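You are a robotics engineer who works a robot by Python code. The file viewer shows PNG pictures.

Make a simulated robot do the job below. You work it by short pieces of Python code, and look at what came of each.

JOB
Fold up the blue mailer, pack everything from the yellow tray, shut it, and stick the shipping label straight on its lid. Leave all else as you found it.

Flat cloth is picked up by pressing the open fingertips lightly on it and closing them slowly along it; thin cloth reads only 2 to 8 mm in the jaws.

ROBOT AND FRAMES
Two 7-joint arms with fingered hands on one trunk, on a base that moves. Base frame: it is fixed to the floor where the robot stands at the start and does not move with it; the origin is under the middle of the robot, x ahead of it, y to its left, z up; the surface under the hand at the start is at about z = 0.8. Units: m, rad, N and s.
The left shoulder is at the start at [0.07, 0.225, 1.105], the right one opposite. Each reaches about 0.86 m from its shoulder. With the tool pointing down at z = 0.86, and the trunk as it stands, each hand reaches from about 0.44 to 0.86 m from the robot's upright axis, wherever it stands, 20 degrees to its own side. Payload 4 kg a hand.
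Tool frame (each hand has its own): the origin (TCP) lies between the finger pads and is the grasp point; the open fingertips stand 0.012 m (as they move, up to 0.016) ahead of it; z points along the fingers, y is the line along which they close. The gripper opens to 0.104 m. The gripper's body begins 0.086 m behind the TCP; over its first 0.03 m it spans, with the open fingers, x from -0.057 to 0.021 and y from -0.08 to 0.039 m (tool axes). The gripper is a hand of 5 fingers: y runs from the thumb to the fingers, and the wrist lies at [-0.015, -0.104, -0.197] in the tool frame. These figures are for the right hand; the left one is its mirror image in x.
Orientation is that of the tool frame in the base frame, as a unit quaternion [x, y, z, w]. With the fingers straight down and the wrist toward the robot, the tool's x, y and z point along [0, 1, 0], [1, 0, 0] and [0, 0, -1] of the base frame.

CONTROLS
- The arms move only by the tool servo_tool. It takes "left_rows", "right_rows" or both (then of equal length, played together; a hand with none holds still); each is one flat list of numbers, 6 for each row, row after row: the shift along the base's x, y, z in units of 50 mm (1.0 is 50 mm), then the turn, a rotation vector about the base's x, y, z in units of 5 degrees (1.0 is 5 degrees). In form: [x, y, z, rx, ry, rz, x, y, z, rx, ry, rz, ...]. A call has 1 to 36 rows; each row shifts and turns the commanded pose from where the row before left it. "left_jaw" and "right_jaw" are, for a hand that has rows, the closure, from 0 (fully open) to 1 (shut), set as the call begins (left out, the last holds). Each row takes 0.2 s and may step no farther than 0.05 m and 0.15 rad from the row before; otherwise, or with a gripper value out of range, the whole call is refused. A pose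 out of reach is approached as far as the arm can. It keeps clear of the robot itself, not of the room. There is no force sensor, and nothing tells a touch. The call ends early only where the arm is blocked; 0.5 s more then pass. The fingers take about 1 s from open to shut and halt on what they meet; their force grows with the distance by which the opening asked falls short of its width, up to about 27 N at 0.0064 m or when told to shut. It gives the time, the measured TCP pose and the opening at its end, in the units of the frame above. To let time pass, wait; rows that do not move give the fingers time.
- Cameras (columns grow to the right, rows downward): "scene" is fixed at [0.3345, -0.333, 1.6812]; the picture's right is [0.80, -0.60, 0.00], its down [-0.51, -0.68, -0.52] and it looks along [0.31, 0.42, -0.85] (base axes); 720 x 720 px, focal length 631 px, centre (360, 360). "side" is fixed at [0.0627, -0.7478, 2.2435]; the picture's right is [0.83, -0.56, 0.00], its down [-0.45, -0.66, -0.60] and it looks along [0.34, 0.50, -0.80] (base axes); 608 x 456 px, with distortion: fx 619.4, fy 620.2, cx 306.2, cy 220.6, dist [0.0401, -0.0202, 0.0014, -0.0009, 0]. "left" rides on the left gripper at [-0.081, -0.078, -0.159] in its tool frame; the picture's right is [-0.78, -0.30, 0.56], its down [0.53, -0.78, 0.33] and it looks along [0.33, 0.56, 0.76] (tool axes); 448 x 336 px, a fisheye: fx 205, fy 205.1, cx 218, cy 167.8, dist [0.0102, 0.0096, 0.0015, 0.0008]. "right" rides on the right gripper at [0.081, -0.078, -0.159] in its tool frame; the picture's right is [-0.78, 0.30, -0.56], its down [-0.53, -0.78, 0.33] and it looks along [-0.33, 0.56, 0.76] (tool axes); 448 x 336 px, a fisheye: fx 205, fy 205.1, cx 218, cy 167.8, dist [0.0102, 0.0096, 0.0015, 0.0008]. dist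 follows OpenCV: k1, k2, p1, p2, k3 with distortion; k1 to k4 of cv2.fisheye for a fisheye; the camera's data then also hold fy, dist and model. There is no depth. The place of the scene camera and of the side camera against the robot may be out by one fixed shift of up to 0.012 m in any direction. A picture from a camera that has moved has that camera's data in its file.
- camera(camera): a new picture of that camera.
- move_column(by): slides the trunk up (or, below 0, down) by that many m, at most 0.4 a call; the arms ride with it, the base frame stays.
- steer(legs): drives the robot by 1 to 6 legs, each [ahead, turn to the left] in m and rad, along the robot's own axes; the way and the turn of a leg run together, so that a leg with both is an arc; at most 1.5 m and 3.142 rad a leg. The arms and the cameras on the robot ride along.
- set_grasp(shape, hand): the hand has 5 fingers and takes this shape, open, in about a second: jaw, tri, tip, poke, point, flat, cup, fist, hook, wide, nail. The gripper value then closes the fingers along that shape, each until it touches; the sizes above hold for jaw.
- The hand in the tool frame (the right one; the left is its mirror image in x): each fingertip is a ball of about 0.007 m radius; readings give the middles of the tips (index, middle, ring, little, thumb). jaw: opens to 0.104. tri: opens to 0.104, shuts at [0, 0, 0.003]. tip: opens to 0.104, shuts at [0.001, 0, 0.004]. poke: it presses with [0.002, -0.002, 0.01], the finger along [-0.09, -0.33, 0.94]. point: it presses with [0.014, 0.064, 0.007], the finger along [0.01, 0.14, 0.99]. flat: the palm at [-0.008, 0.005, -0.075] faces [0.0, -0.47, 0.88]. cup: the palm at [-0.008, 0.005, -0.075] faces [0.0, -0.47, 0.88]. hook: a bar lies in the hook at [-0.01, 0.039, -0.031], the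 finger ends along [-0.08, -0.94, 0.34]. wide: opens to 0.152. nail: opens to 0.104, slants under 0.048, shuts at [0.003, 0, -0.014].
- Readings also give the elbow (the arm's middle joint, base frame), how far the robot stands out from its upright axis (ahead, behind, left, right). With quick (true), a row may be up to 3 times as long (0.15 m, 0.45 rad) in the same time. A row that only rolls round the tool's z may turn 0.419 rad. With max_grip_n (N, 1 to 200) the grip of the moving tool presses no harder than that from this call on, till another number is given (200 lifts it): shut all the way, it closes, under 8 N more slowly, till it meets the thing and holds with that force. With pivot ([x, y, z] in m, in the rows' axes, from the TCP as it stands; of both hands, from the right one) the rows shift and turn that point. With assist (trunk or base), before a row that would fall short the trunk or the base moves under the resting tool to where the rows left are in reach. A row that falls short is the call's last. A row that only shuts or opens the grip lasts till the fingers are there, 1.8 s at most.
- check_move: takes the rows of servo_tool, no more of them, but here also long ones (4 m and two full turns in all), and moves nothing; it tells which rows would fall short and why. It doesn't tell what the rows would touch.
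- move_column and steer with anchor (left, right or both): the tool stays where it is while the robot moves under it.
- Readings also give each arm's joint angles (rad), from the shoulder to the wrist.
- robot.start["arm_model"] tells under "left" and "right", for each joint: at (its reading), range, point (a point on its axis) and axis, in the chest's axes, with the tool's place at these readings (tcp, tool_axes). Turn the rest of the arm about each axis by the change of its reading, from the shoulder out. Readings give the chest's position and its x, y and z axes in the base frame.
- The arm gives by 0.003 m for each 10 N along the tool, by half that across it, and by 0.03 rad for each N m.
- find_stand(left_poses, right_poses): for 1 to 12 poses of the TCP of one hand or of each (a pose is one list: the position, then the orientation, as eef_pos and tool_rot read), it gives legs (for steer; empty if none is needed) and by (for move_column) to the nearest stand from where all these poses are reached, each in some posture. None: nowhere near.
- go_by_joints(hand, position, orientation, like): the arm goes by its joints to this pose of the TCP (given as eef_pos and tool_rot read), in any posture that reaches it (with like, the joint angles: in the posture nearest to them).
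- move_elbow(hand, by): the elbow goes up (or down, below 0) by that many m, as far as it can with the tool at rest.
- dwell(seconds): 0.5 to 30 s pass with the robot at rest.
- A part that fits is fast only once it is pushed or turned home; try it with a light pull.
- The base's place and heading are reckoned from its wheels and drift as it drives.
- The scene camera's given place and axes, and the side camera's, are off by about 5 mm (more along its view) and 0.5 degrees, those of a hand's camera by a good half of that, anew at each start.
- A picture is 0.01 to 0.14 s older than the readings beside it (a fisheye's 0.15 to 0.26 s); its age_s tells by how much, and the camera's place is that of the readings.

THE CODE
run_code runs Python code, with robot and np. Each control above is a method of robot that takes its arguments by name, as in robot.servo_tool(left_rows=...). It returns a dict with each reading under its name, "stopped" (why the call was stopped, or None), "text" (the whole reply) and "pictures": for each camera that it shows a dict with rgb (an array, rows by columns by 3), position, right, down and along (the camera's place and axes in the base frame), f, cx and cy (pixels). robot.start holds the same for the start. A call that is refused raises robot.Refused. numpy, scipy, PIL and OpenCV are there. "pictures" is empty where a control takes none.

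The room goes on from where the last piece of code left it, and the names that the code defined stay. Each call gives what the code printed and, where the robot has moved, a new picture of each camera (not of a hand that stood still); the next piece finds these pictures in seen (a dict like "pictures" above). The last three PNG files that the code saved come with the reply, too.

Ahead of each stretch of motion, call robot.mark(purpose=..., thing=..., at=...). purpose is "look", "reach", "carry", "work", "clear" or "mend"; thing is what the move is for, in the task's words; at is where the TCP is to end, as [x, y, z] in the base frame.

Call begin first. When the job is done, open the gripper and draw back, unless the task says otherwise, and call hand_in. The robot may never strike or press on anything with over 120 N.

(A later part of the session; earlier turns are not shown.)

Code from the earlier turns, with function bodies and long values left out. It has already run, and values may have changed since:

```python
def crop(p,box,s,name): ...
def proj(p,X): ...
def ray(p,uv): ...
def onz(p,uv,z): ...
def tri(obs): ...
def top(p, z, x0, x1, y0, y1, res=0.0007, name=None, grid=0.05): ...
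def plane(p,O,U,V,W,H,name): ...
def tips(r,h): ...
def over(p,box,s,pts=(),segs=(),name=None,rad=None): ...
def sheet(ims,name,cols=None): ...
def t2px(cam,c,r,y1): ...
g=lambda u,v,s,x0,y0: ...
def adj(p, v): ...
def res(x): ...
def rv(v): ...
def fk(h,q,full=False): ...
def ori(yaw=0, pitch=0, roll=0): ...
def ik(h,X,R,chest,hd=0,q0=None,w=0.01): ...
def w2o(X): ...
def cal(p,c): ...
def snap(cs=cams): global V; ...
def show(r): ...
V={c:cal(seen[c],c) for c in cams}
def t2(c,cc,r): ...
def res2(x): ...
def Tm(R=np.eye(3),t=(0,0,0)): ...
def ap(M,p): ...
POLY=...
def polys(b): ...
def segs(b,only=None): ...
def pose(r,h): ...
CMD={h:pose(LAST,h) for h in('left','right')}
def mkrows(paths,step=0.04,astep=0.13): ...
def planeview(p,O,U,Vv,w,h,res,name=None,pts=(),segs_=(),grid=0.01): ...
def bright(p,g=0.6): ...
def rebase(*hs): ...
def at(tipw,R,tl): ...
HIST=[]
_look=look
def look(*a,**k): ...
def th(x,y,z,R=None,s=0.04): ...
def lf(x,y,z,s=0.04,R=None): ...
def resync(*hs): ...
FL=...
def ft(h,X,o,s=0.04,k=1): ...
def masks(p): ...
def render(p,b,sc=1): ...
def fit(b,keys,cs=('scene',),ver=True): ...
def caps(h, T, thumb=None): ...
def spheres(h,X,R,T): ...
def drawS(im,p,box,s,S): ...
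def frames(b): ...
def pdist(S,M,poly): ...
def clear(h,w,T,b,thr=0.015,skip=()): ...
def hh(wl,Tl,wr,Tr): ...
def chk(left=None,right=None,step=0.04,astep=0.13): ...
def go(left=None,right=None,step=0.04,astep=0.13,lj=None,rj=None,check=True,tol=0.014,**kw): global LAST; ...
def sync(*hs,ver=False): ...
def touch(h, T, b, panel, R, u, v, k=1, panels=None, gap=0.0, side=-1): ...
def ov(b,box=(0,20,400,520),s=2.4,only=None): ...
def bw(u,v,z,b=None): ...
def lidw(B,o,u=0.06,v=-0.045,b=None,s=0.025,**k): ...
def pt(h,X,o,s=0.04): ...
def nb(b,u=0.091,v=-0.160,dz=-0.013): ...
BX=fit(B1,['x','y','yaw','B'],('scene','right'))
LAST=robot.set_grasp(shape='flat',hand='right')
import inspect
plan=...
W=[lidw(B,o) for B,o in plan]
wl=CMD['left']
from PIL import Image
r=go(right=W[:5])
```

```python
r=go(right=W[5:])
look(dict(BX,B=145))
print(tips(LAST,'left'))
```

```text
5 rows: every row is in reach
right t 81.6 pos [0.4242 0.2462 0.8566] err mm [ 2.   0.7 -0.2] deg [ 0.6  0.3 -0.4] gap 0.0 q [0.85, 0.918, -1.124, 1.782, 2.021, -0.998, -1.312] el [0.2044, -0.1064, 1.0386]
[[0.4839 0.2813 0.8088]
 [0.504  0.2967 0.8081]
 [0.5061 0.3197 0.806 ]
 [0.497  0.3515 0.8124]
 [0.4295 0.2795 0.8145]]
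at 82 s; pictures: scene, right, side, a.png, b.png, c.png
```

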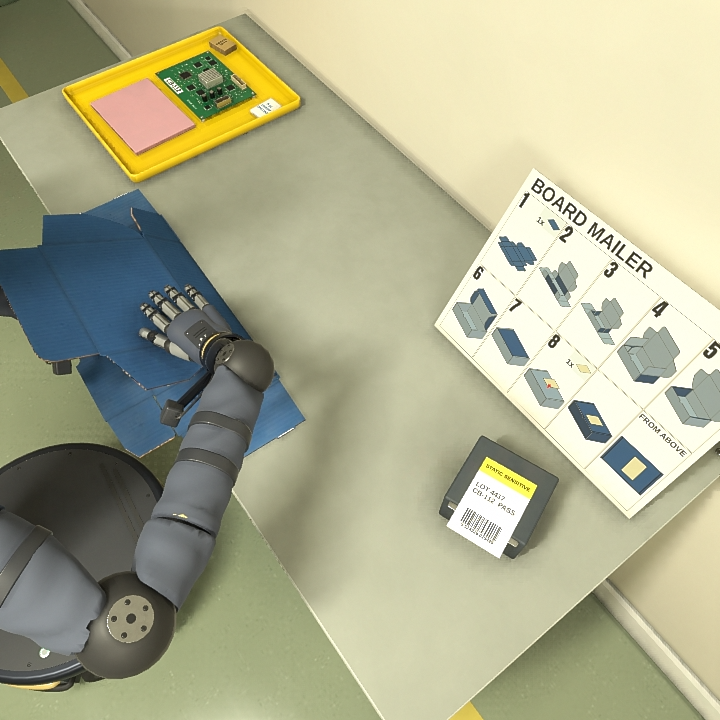

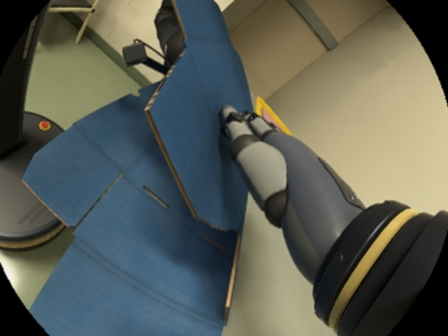

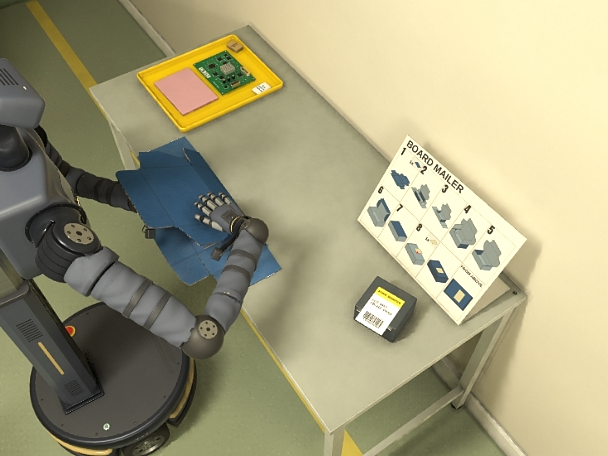

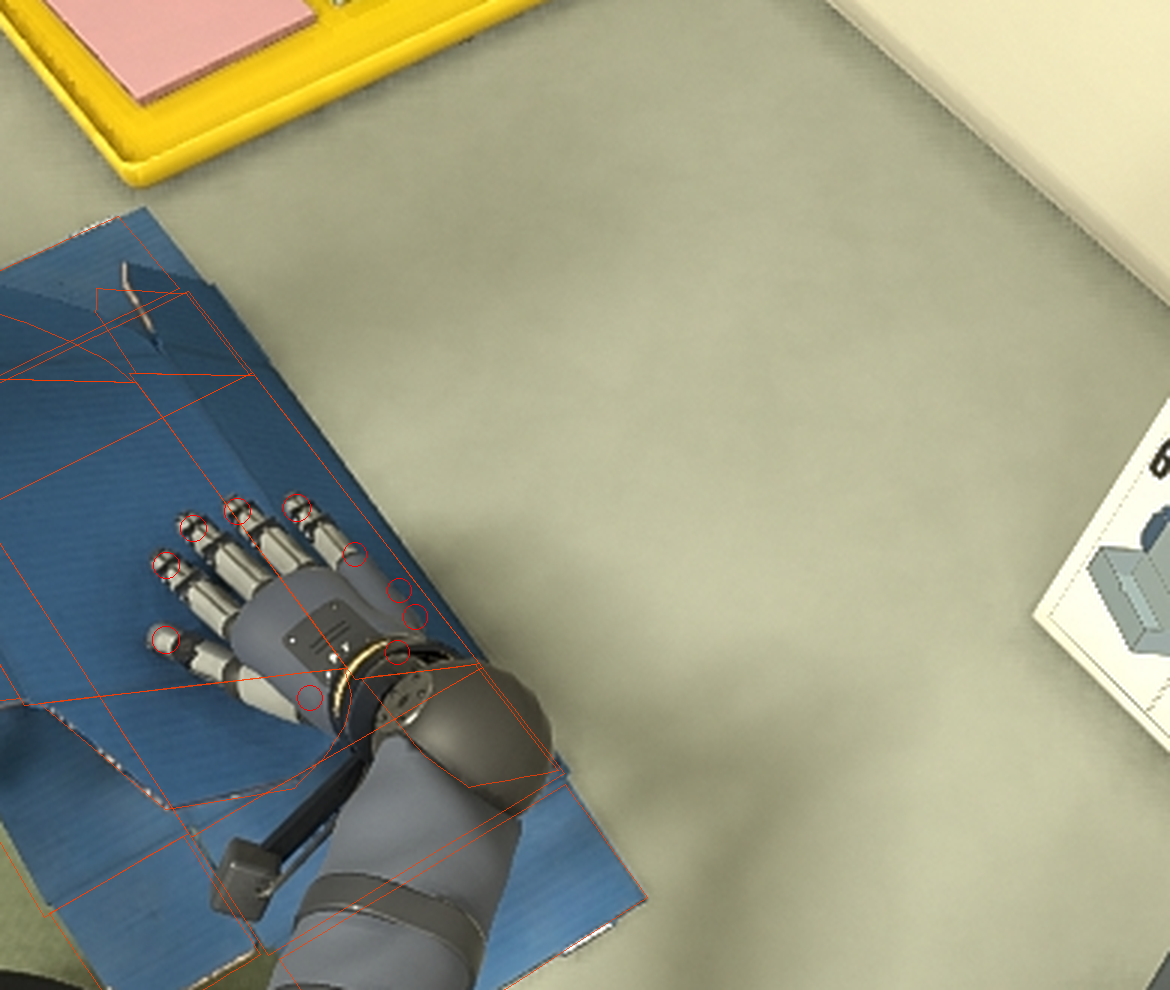

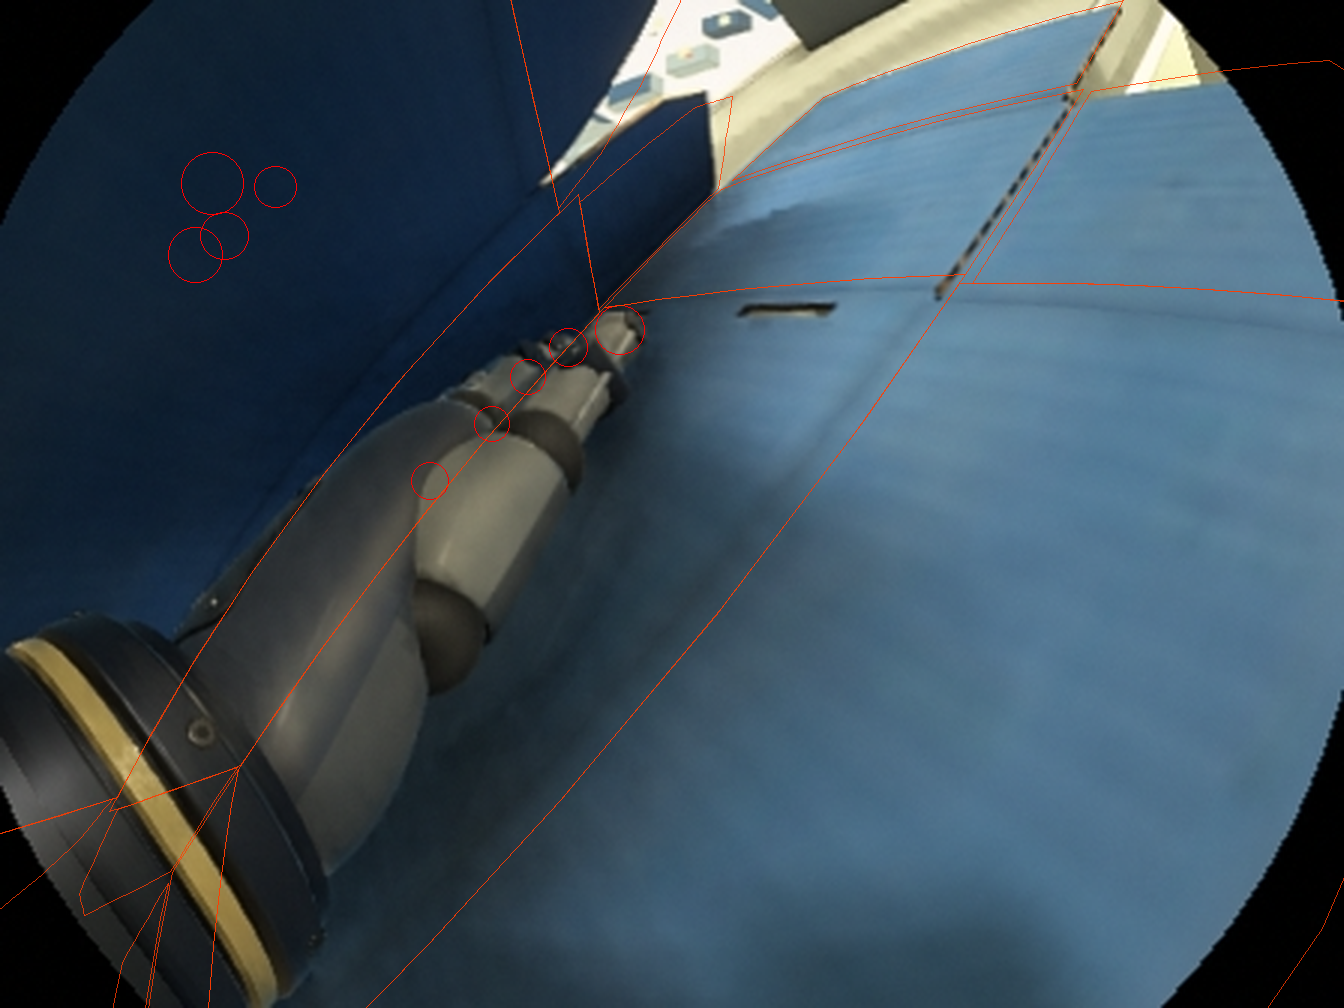

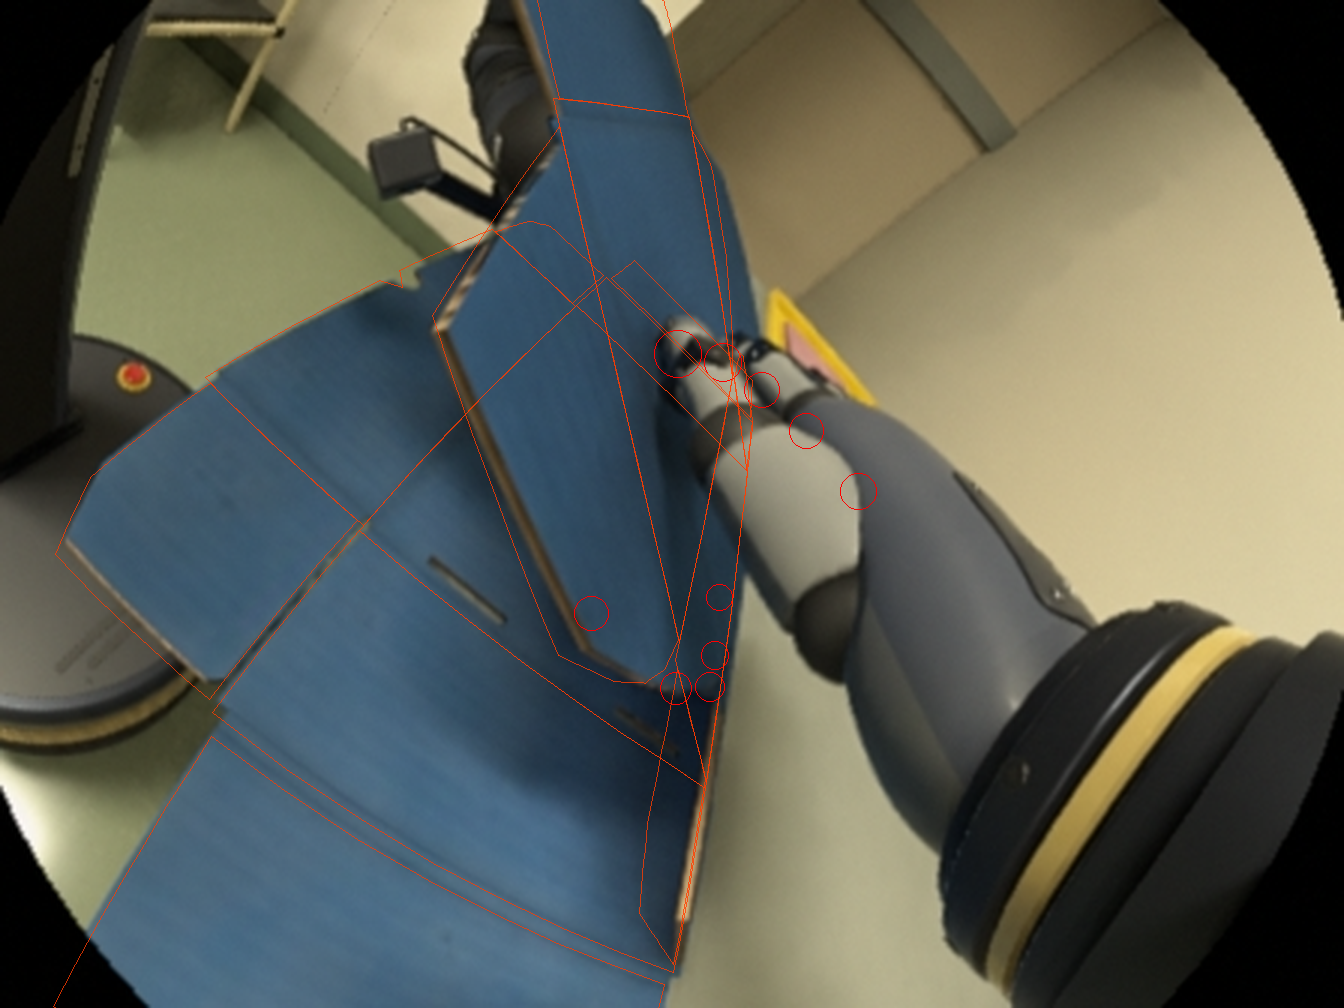

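```python
b=fit(dict(BX,B=130,L=25),['x','y','yaw','B','L'],('scene','side','right'))
ov(b,(0,150,360,500),3)
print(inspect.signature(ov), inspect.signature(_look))
```

```text
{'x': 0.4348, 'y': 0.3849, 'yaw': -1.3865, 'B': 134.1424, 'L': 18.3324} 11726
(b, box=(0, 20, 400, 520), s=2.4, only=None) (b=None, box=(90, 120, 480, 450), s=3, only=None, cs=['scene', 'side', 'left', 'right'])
at 82 s; pictures: a.png, b.png
```

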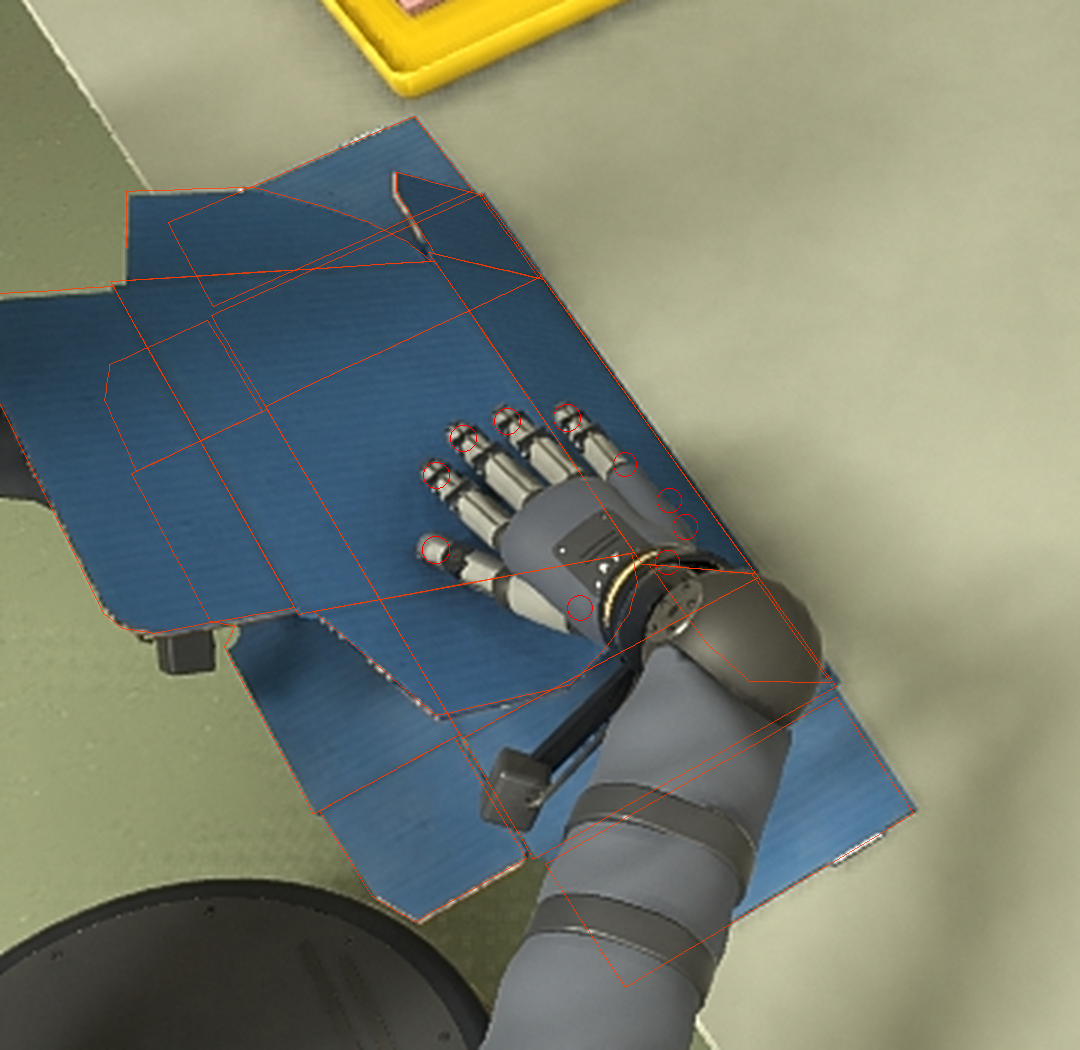

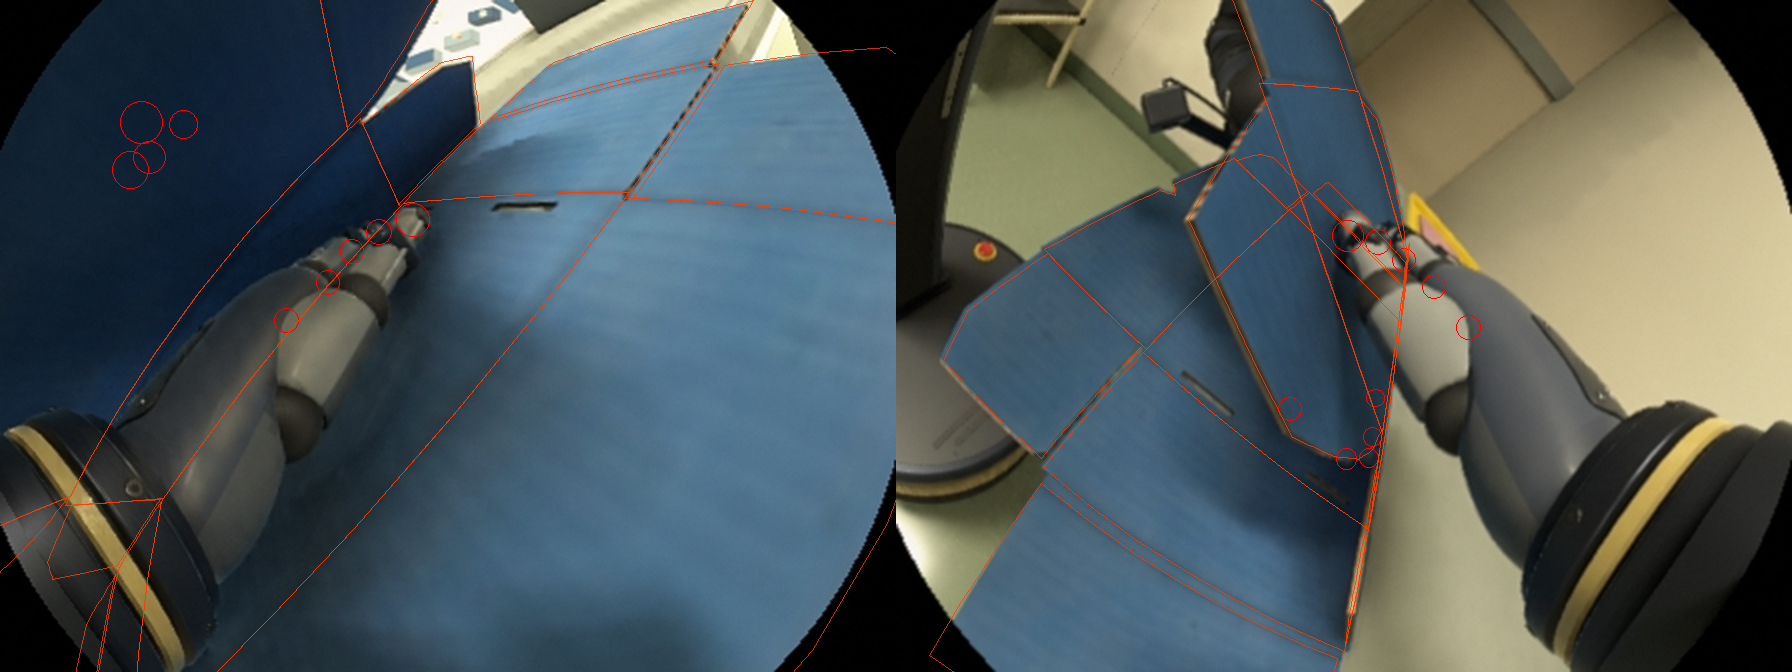

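```python
BX=dict(b)
LAST=robot.dwell(seconds=1.0)
b0=dict(BX,L=0)
W2=[lidw(B,o,b=b0,s=0.035) for B,o in [(128,(97,18,-5)),(108,(97,24,-5)),(85,(97,24,-5))]]
robot.mark(purpose="clear",thing="back wall of the blue mailer",at=[float(x) for x in W2[-1][0]])
r=go(right=W2)
LAST=robot.dwell(seconds=0.6)
look(None)
b=fit(dict(BX,B=85,L=5),['x','y','yaw','B','L'],('scene','side','right'))
ov(b,(0,60,400,500),2.6)
```

```text
6 rows: every row is in reach
right t 84.3 pos [0.5957 0.2481 0.8791] err mm [ 3.1 -0.4 -1.2] deg [ 0.5  0.2 -0. ] gap 0.0 q [1.079, 0.473, -1.033, 0.902, 2.126, -1.351, -1.606] el [0.3175, 0.0052, 1.0417]
{'x': 0.4407, 'y': 0.3856, 'yaw': -1.8795, 'B': 84.6274, 'L': 5.3526} 10311
at 85 s; pictures: scene, right, side, c.png, a.png, b.png
```

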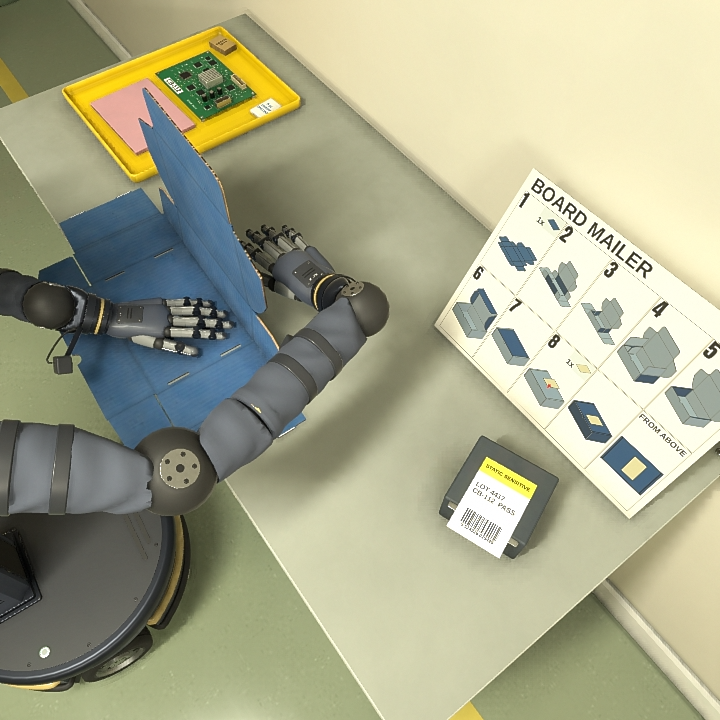

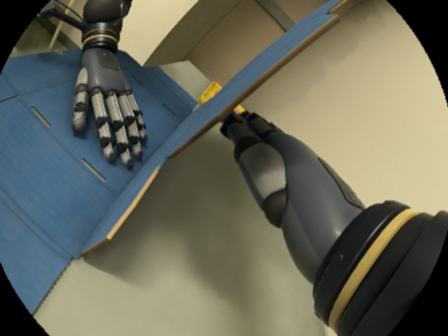

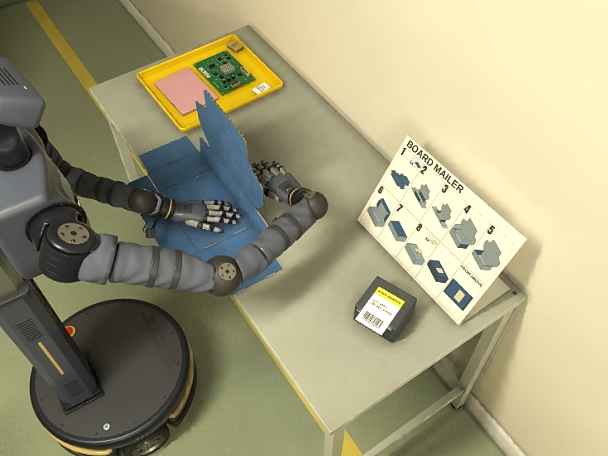

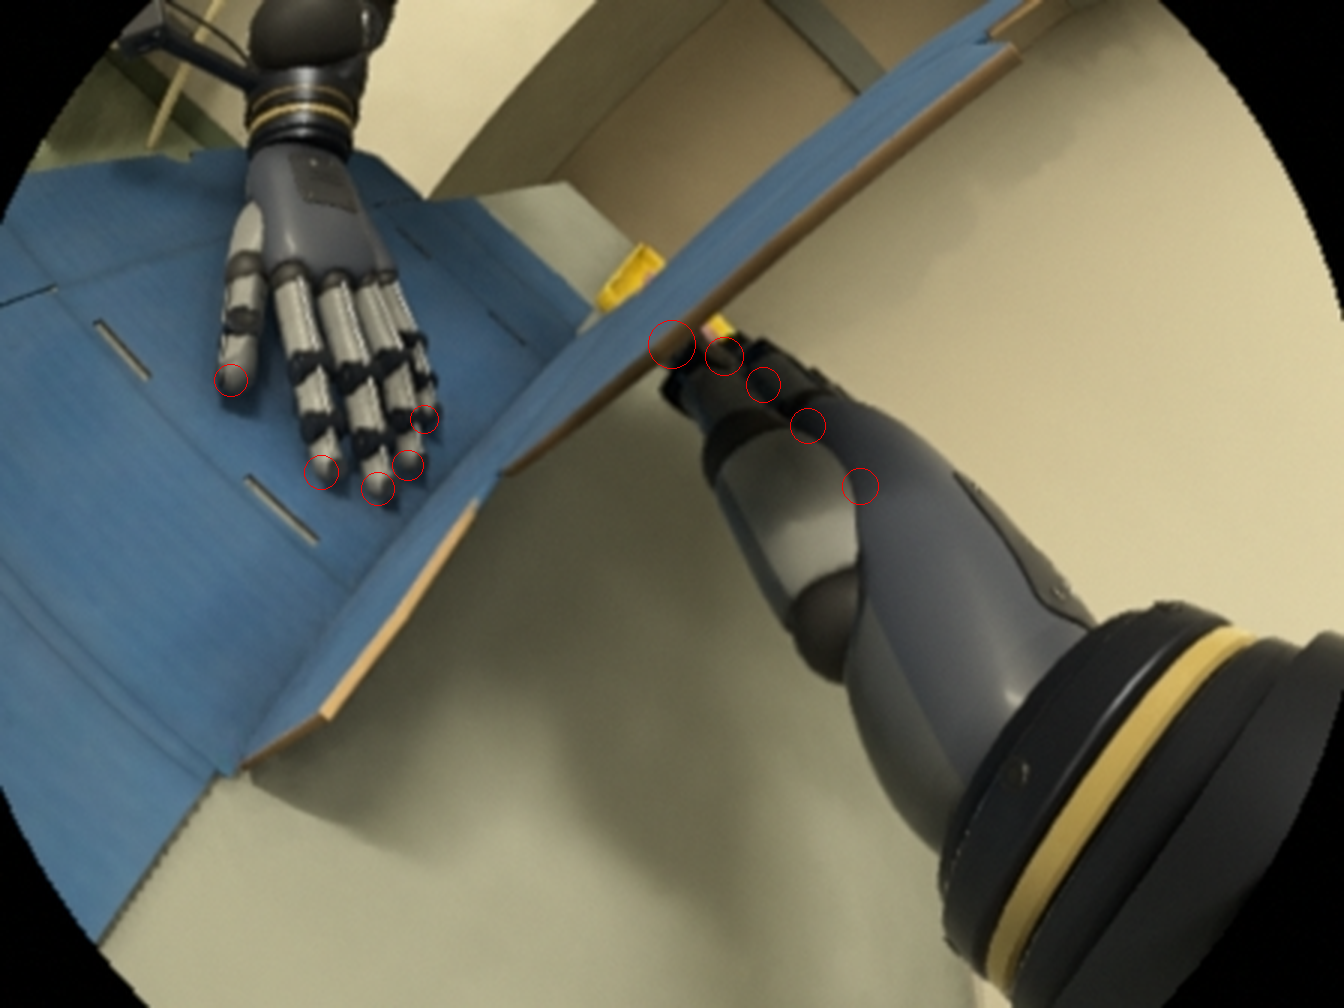

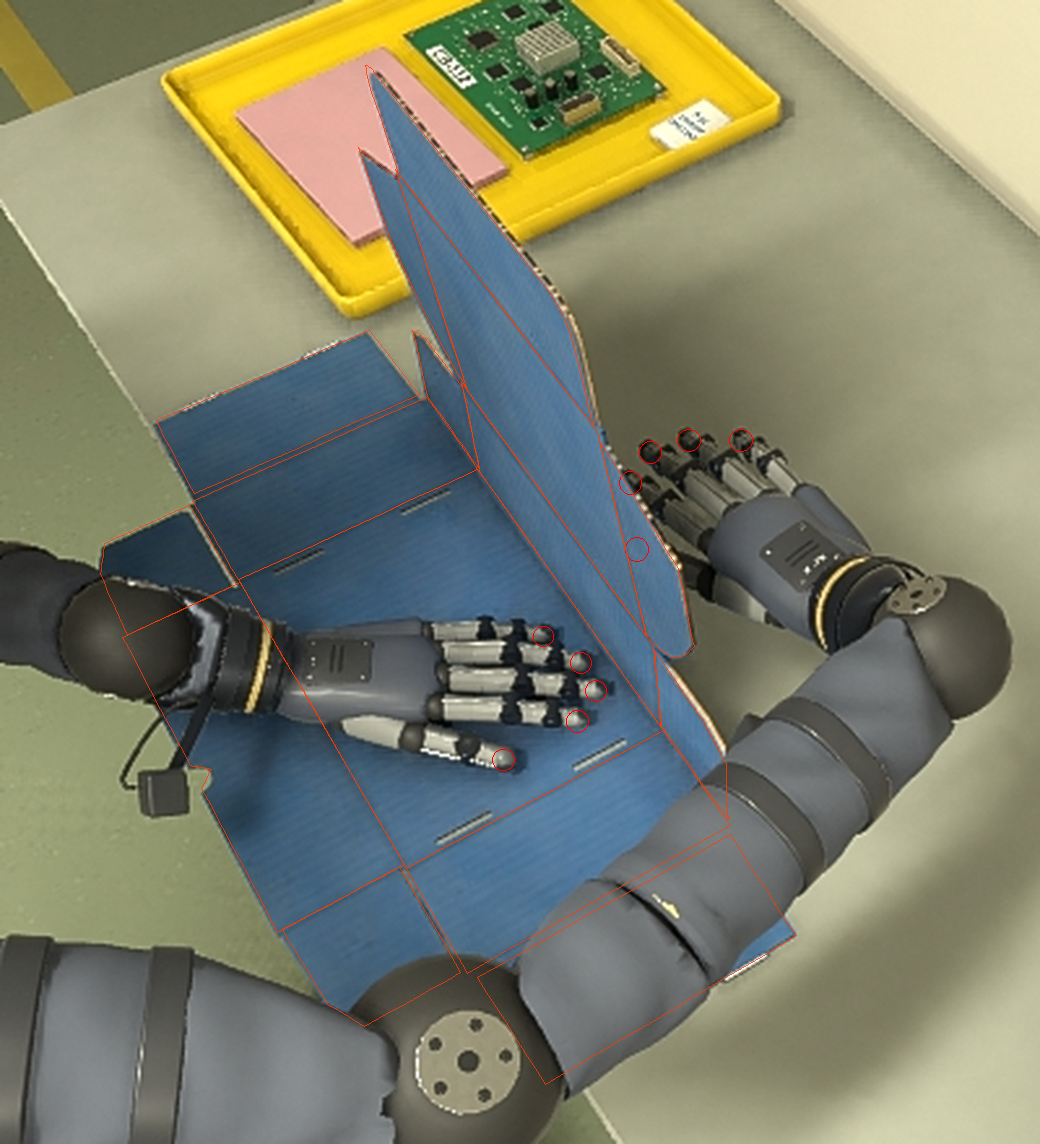

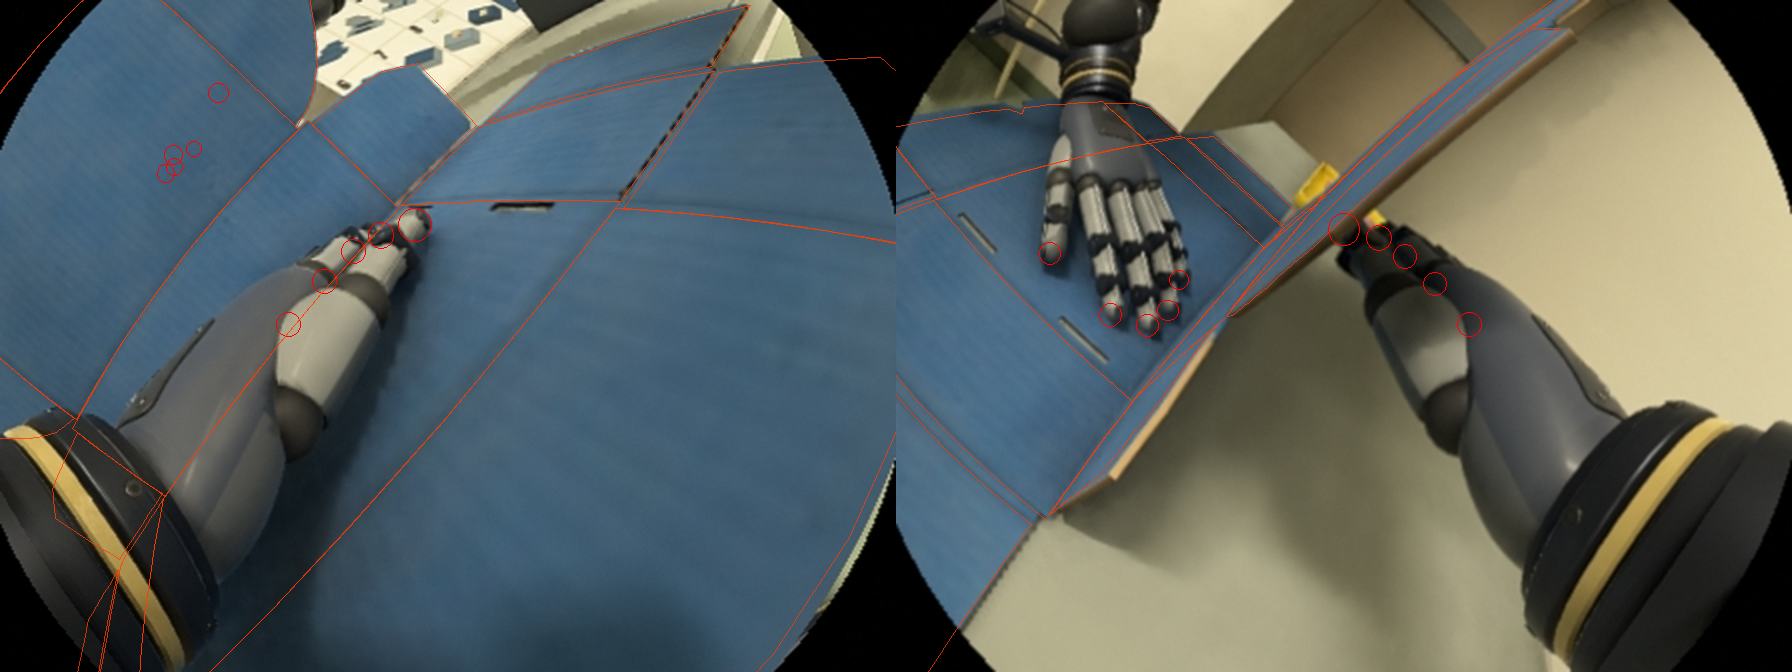

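```python
BX=dict(b)
print(clear('right',pose(LAST,'right'),FL['right'],BX,0.02))
b0=dict(BX,L=0)
W3=[lidw(68,(90,26,-8),b=b0,s=0.03)]
print(W3[0][0]); 
r=go(right=W3)
LAST=robot.dwell(seconds=0.6)
look(None)
b=fit(dict(BX,B=72,L=3),['x','y','yaw','B','L'],('scene','side','right'))
ov(b,(0,60,400,500),2.6)
print(clear('right',pose(LAST,'right'),FL['right'],b,0.03))
```

```text
L:th 2o | WR:th 8o
[0.6304 0.249  0.8505]
2 rows: every row is in reach
right t 85.8 pos [0.6328 0.2484 0.8488] err mm [ 2.4 -0.6 -1.7] deg [0.3 0.2 0.1] gap 0.0 q [1.058, 0.407, -1.018, 0.747, 2.147, -1.244, -1.71] el [0.3178, 0.0255, 1.0287]
{'x': 0.4408, 'y': 0.387, 'yaw': -1.4986, 'B': 66.7716, 'L': 4.0166} 12005
L:th 2o | WR:th 6o
at 86 s; pictures: scene, right, side, c.png, a.png, b.png
```

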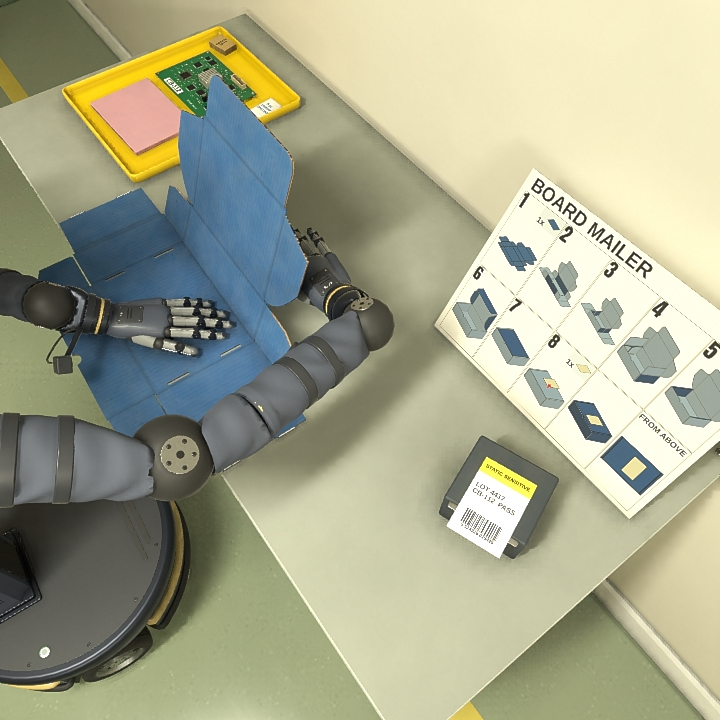

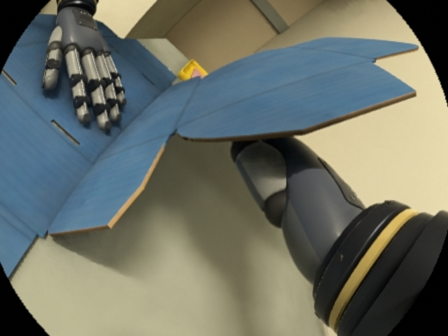

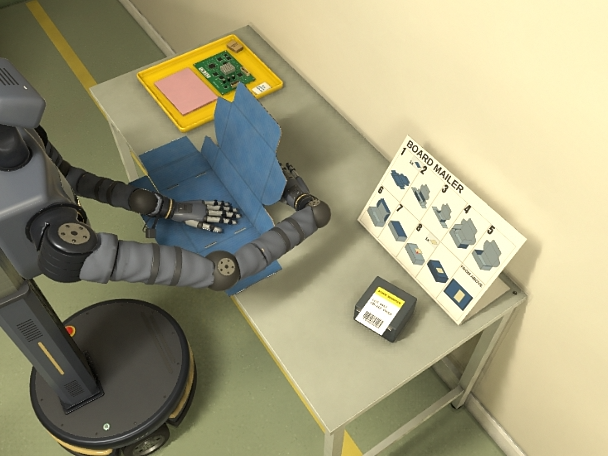

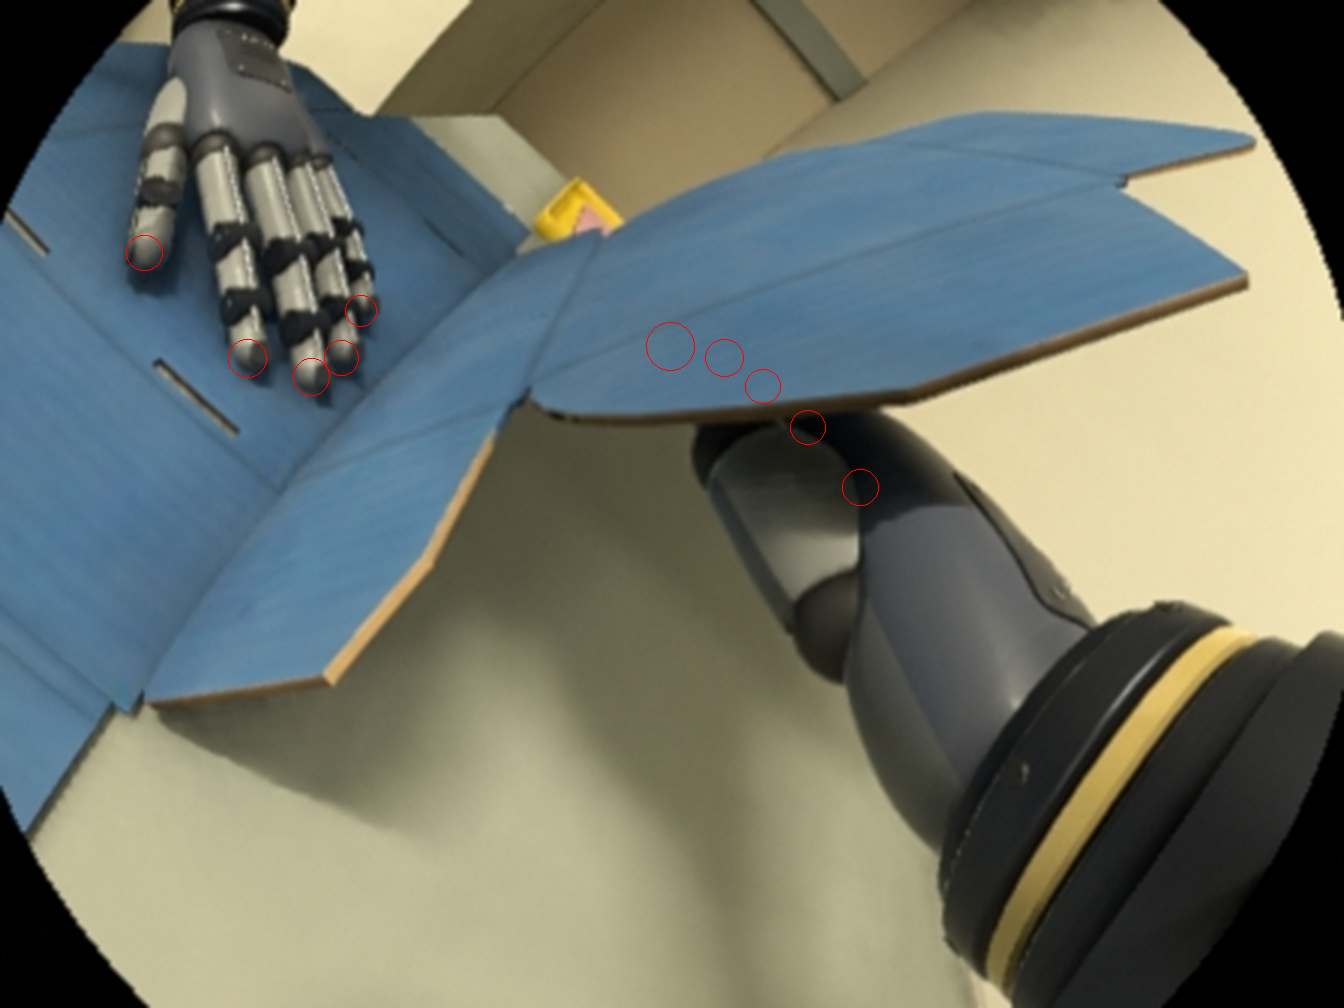

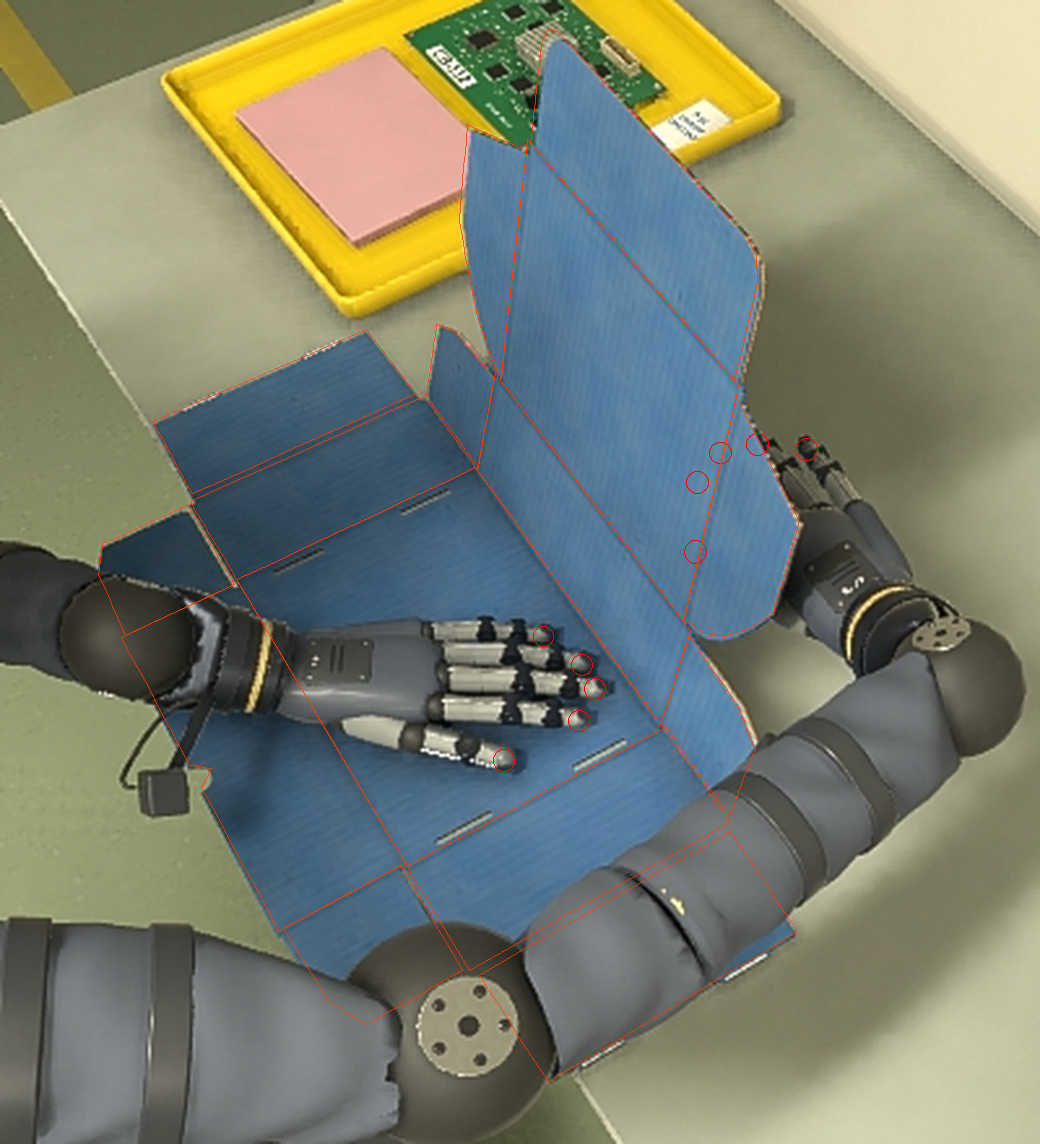

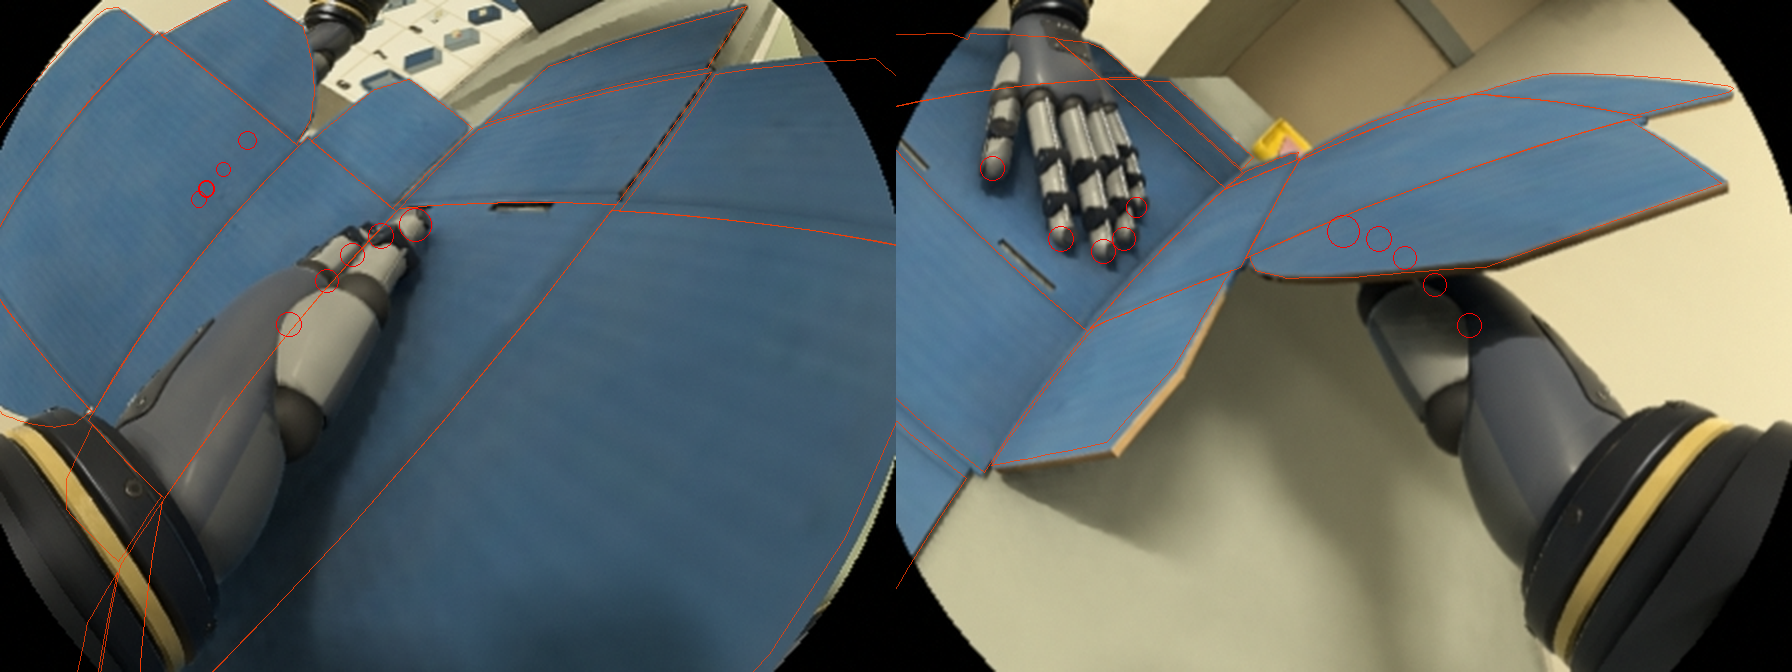

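```python
BX=dict(b)
print(len(HIST))
Vnow=V
for i,(rr,VV) in enumerate(HIST):
    print(i,rr['time_s'],np.round(pose(rr,'left')[0],3),np.round(pose(rr,'right')[0],3))
for i,init in ((-4,dict(BX,x=0.428,y=0.384,yaw=0.5,B=108,L=3)),(-5,dict(BX,x=0.4275,y=0.384,yaw=0.6,B=21,L=0))):
    V=HIST[i][1]; print(HIST[i][0]['time_s'])
    bb=fit(init,['x','y','yaw','B','L'],('scene','side','right'))
    bb=fit(bb,['x','y','yaw','B','L','T','WR'],('scene','side','right'))
V=Vnow
bb=fit(BX,['x','y','yaw','B','L','T','WR'],('scene','side','right'))
```

```text
25
0 20.9 [0.584 0.45  0.816] [0.44  0.404 0.797]
1 23.0 [0.586 0.449 0.815] [0.454 0.403 0.822]
2 24.5 [0.557 0.449 0.814] [0.398 0.298 0.824]
3 26.1 [0.557 0.465 0.83 ] [0.399 0.299 0.824]
4 29.4 [0.525 0.483 0.779] [0.31  0.305 0.825]
5 33.6 [0.596 0.632 0.766] [0.609 0.128 0.769]
6 35.3 [0.527 0.633 0.768] [0.529 0.126 0.769]
7 38.6 [0.468 0.63  0.812] [0.467 0.126 0.807]
8 40.3 [0.378 0.634 0.811] [0.381 0.124 0.81 ]
9 45.3 [0.348 0.544 0.825] [0.49  0.084 0.802]
10 48.9 [0.319 0.438 0.806] [0.582 0.068 0.757]
11 50.8 [0.319 0.437 0.804] [0.619 0.227 0.753]
12 55.6 [0.421 0.437 0.817] [0.606 0.246 0.85 ]
13 57.8 [0.398 0.438 0.816] [0.477 0.249 0.901]
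14 60.6 [0.4   0.439 0.812] [0.484 0.03  0.851]
15 60.6 [0.4   0.439 0.812] [0.484 0.03  0.851]
16 62.1 [0.4   0.439 0.812] [0.484 0.029 0.85 ]
17 66.3 [0.311 0.681 0.797] [0.416 0.161 0.828]
18 68.7 [0.315 0.646 0.797] [0.559 0.186 0.828]
19 77.2 [0.423 0.333 0.749] [0.64  0.254 0.747]
20 77.2 [0.423 0.333 0.749] [0.64  0.254 0.747]
21 80.1 [0.421 0.333 0.749] [0.521 0.252 0.892]
22 81.6 [0.421 0.333 0.75 ] [0.424 0.246 0.857]
23 84.9 [0.421 0.333 0.749] [0.595 0.248 0.879]
24 86.4 [0.421 0.333 0.75 ] [0.632 0.248 0.849]
80.1
{'x': 0.4286, 'y': 0.3849, 'yaw': 0.3204, 'B': 108.664, 'L': 3.575} 11369
{'x': 0.4289, 'y': 0.3826, 'yaw': -0.0147, 'B': 108.5151, 'L': 4.1196, 'T': 1.6094, 'WR': -1.61} 10931
77.2
{'x': 0.4289, 'y': 0.3849, 'yaw': 0.7055, 'B': 27.7739, 'L': -7.3847} 13965
{'x': 0.4289, 'y': 0.3849, 'yaw': 0.7063, 'B': 27.7483, 'L': -7.3547, 'T': 0.0478, 'WR': 0.0457} 13963
{'x': 0.441, 'y': 0.3862, 'yaw': -1.5387, 'B': 66.2837, 'L': 4.449, 'T': 0.3395, 'WR': 1.715} 11593
at 86 s; pictures: none, as the robot has not moved
```

```python
res={}
for i,init in ((12,dict(BX,x=0.42,y=0.384,yaw=0,B=55,L=0)),(13,dict(BX,x=0.40,y=0.384,yaw=-10,B=90,L=0)),(14,dict(BX,x=0.40,y=0.384,yaw=-14,B=30,L=-5)),(16,dict(BX,x=0.40,y=0.384,yaw=-14,B=26,L=-5)),(18,dict(BX,x=0.43,y=0.384,yaw=0,B=26,L=-5)),(21,dict(BX,x=0.429,y=0.384,yaw=0.3,B=108,L=4)),(22,dict(BX,x=0.435,y=0.385,yaw=-1.4,B=134,L=18)),(23,dict(BX,B=85,L=5)),(24,BX)):
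    rr,V=HIST[i]; print(i,rr['time_s'],list(V.keys()))
    cs=tuple(c for c in('scene','side') if c in V)
    bb=fit(init,['x','y','yaw','B','L'],cs,ver=False); bb=fit(bb,['x','y','yaw','B','L'],cs); res[i]=bb
    M=np.linalg.inv(frames(bb)['L']); print('   thumb in L frame',np.round(ap(M,tips(rr,'right')[4]),3),'index',np.round(ap(M,tips(rr,'right')[0]),3))
V=Vnow
```

```text
12 55.6 ['scene', 'side', 'left', 'right']
{'x': 0.3797, 'y': 0.389, 'yaw': -0.5924, 'B': 51.8993, 'L': 5.4167} 7241
   thumb in L frame [ 0.056 -0.113 -0.008] index [ 0.073 -0.068 -0.028]
13 57.8 ['scene', 'side', 'left', 'right']
{'x': 0.3495, 'y': 0.3917, 'yaw': -13.447, 'B': 131.2326, 'L': 12.4427} 8075
   thumb in L frame [ 0.006 -0.103 -0.118] index [ 0.    -0.05  -0.125]
14 60.6 ['scene', 'side', 'left', 'right']
{'x': 0.343, 'y': 0.3964, 'yaw': -15.6603, 'B': 24.1607, 'L': -4.379} 4802
   thumb in L frame [ 0.05  -0.282  0.066] index [ 0.071 -0.235  0.05 ]
16 62.1 ['scene', 'side', 'left', 'right']
{'x': 0.3426, 'y': 0.3964, 'yaw': -15.5244, 'B': 23.3468, 'L': -3.6363} 4777
   thumb in L frame [ 0.049 -0.282  0.067] index [ 0.07  -0.236  0.051]
18 68.7 ['scene', 'side', 'left', 'right']
{'x': 0.4278, 'y': 0.3855, 'yaw': 0.5543, 'B': 16.5187, 'L': -0.0748} 6899
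   thumb in L frame [-0.01  -0.169  0.031] index [ 0.005 -0.158 -0.007]
21 80.1 ['scene', 'side', 'left', 'right']
{'x': 0.4299, 'y': 0.3834, 'yaw': -0.1199, 'B': 108.8804, 'L': 4.4139} 6903
   thumb in L frame [ 0.077 -0.104 -0.009] index [ 0.066 -0.056 -0.029]
22 81.6 ['scene', 'side', 'left', 'right']
{'x': 0.4363, 'y': 0.3849, 'yaw': -1.2105, 'B': 134.4181, 'L': 18.7627} 8388
   thumb in L frame [ 0.105 -0.106 -0.01 ] index [ 0.084 -0.059 -0.013]
23 84.9 ['scene', 'side', 'left', 'right']
{'x': 0.4408, 'y': 0.386, 'yaw': -1.7068, 'B': 84.5778, 'L': 5.5102} 7044
   thumb in L frame [ 0.058 -0.108 -0.012] index [ 0.056 -0.059 -0.034]
24 86.4 ['scene', 'side', 'left', 'right']
{'x': 0.4403, 'y': 0.3851, 'yaw': -1.6984, 'B': 66.167, 'L': 4.8198} 8122
   thumb in L frame [ 0.039 -0.102 -0.011] index [ 0.049 -0.056 -0.038]
at 86 s; pictures: none, as the robot has not moved
```

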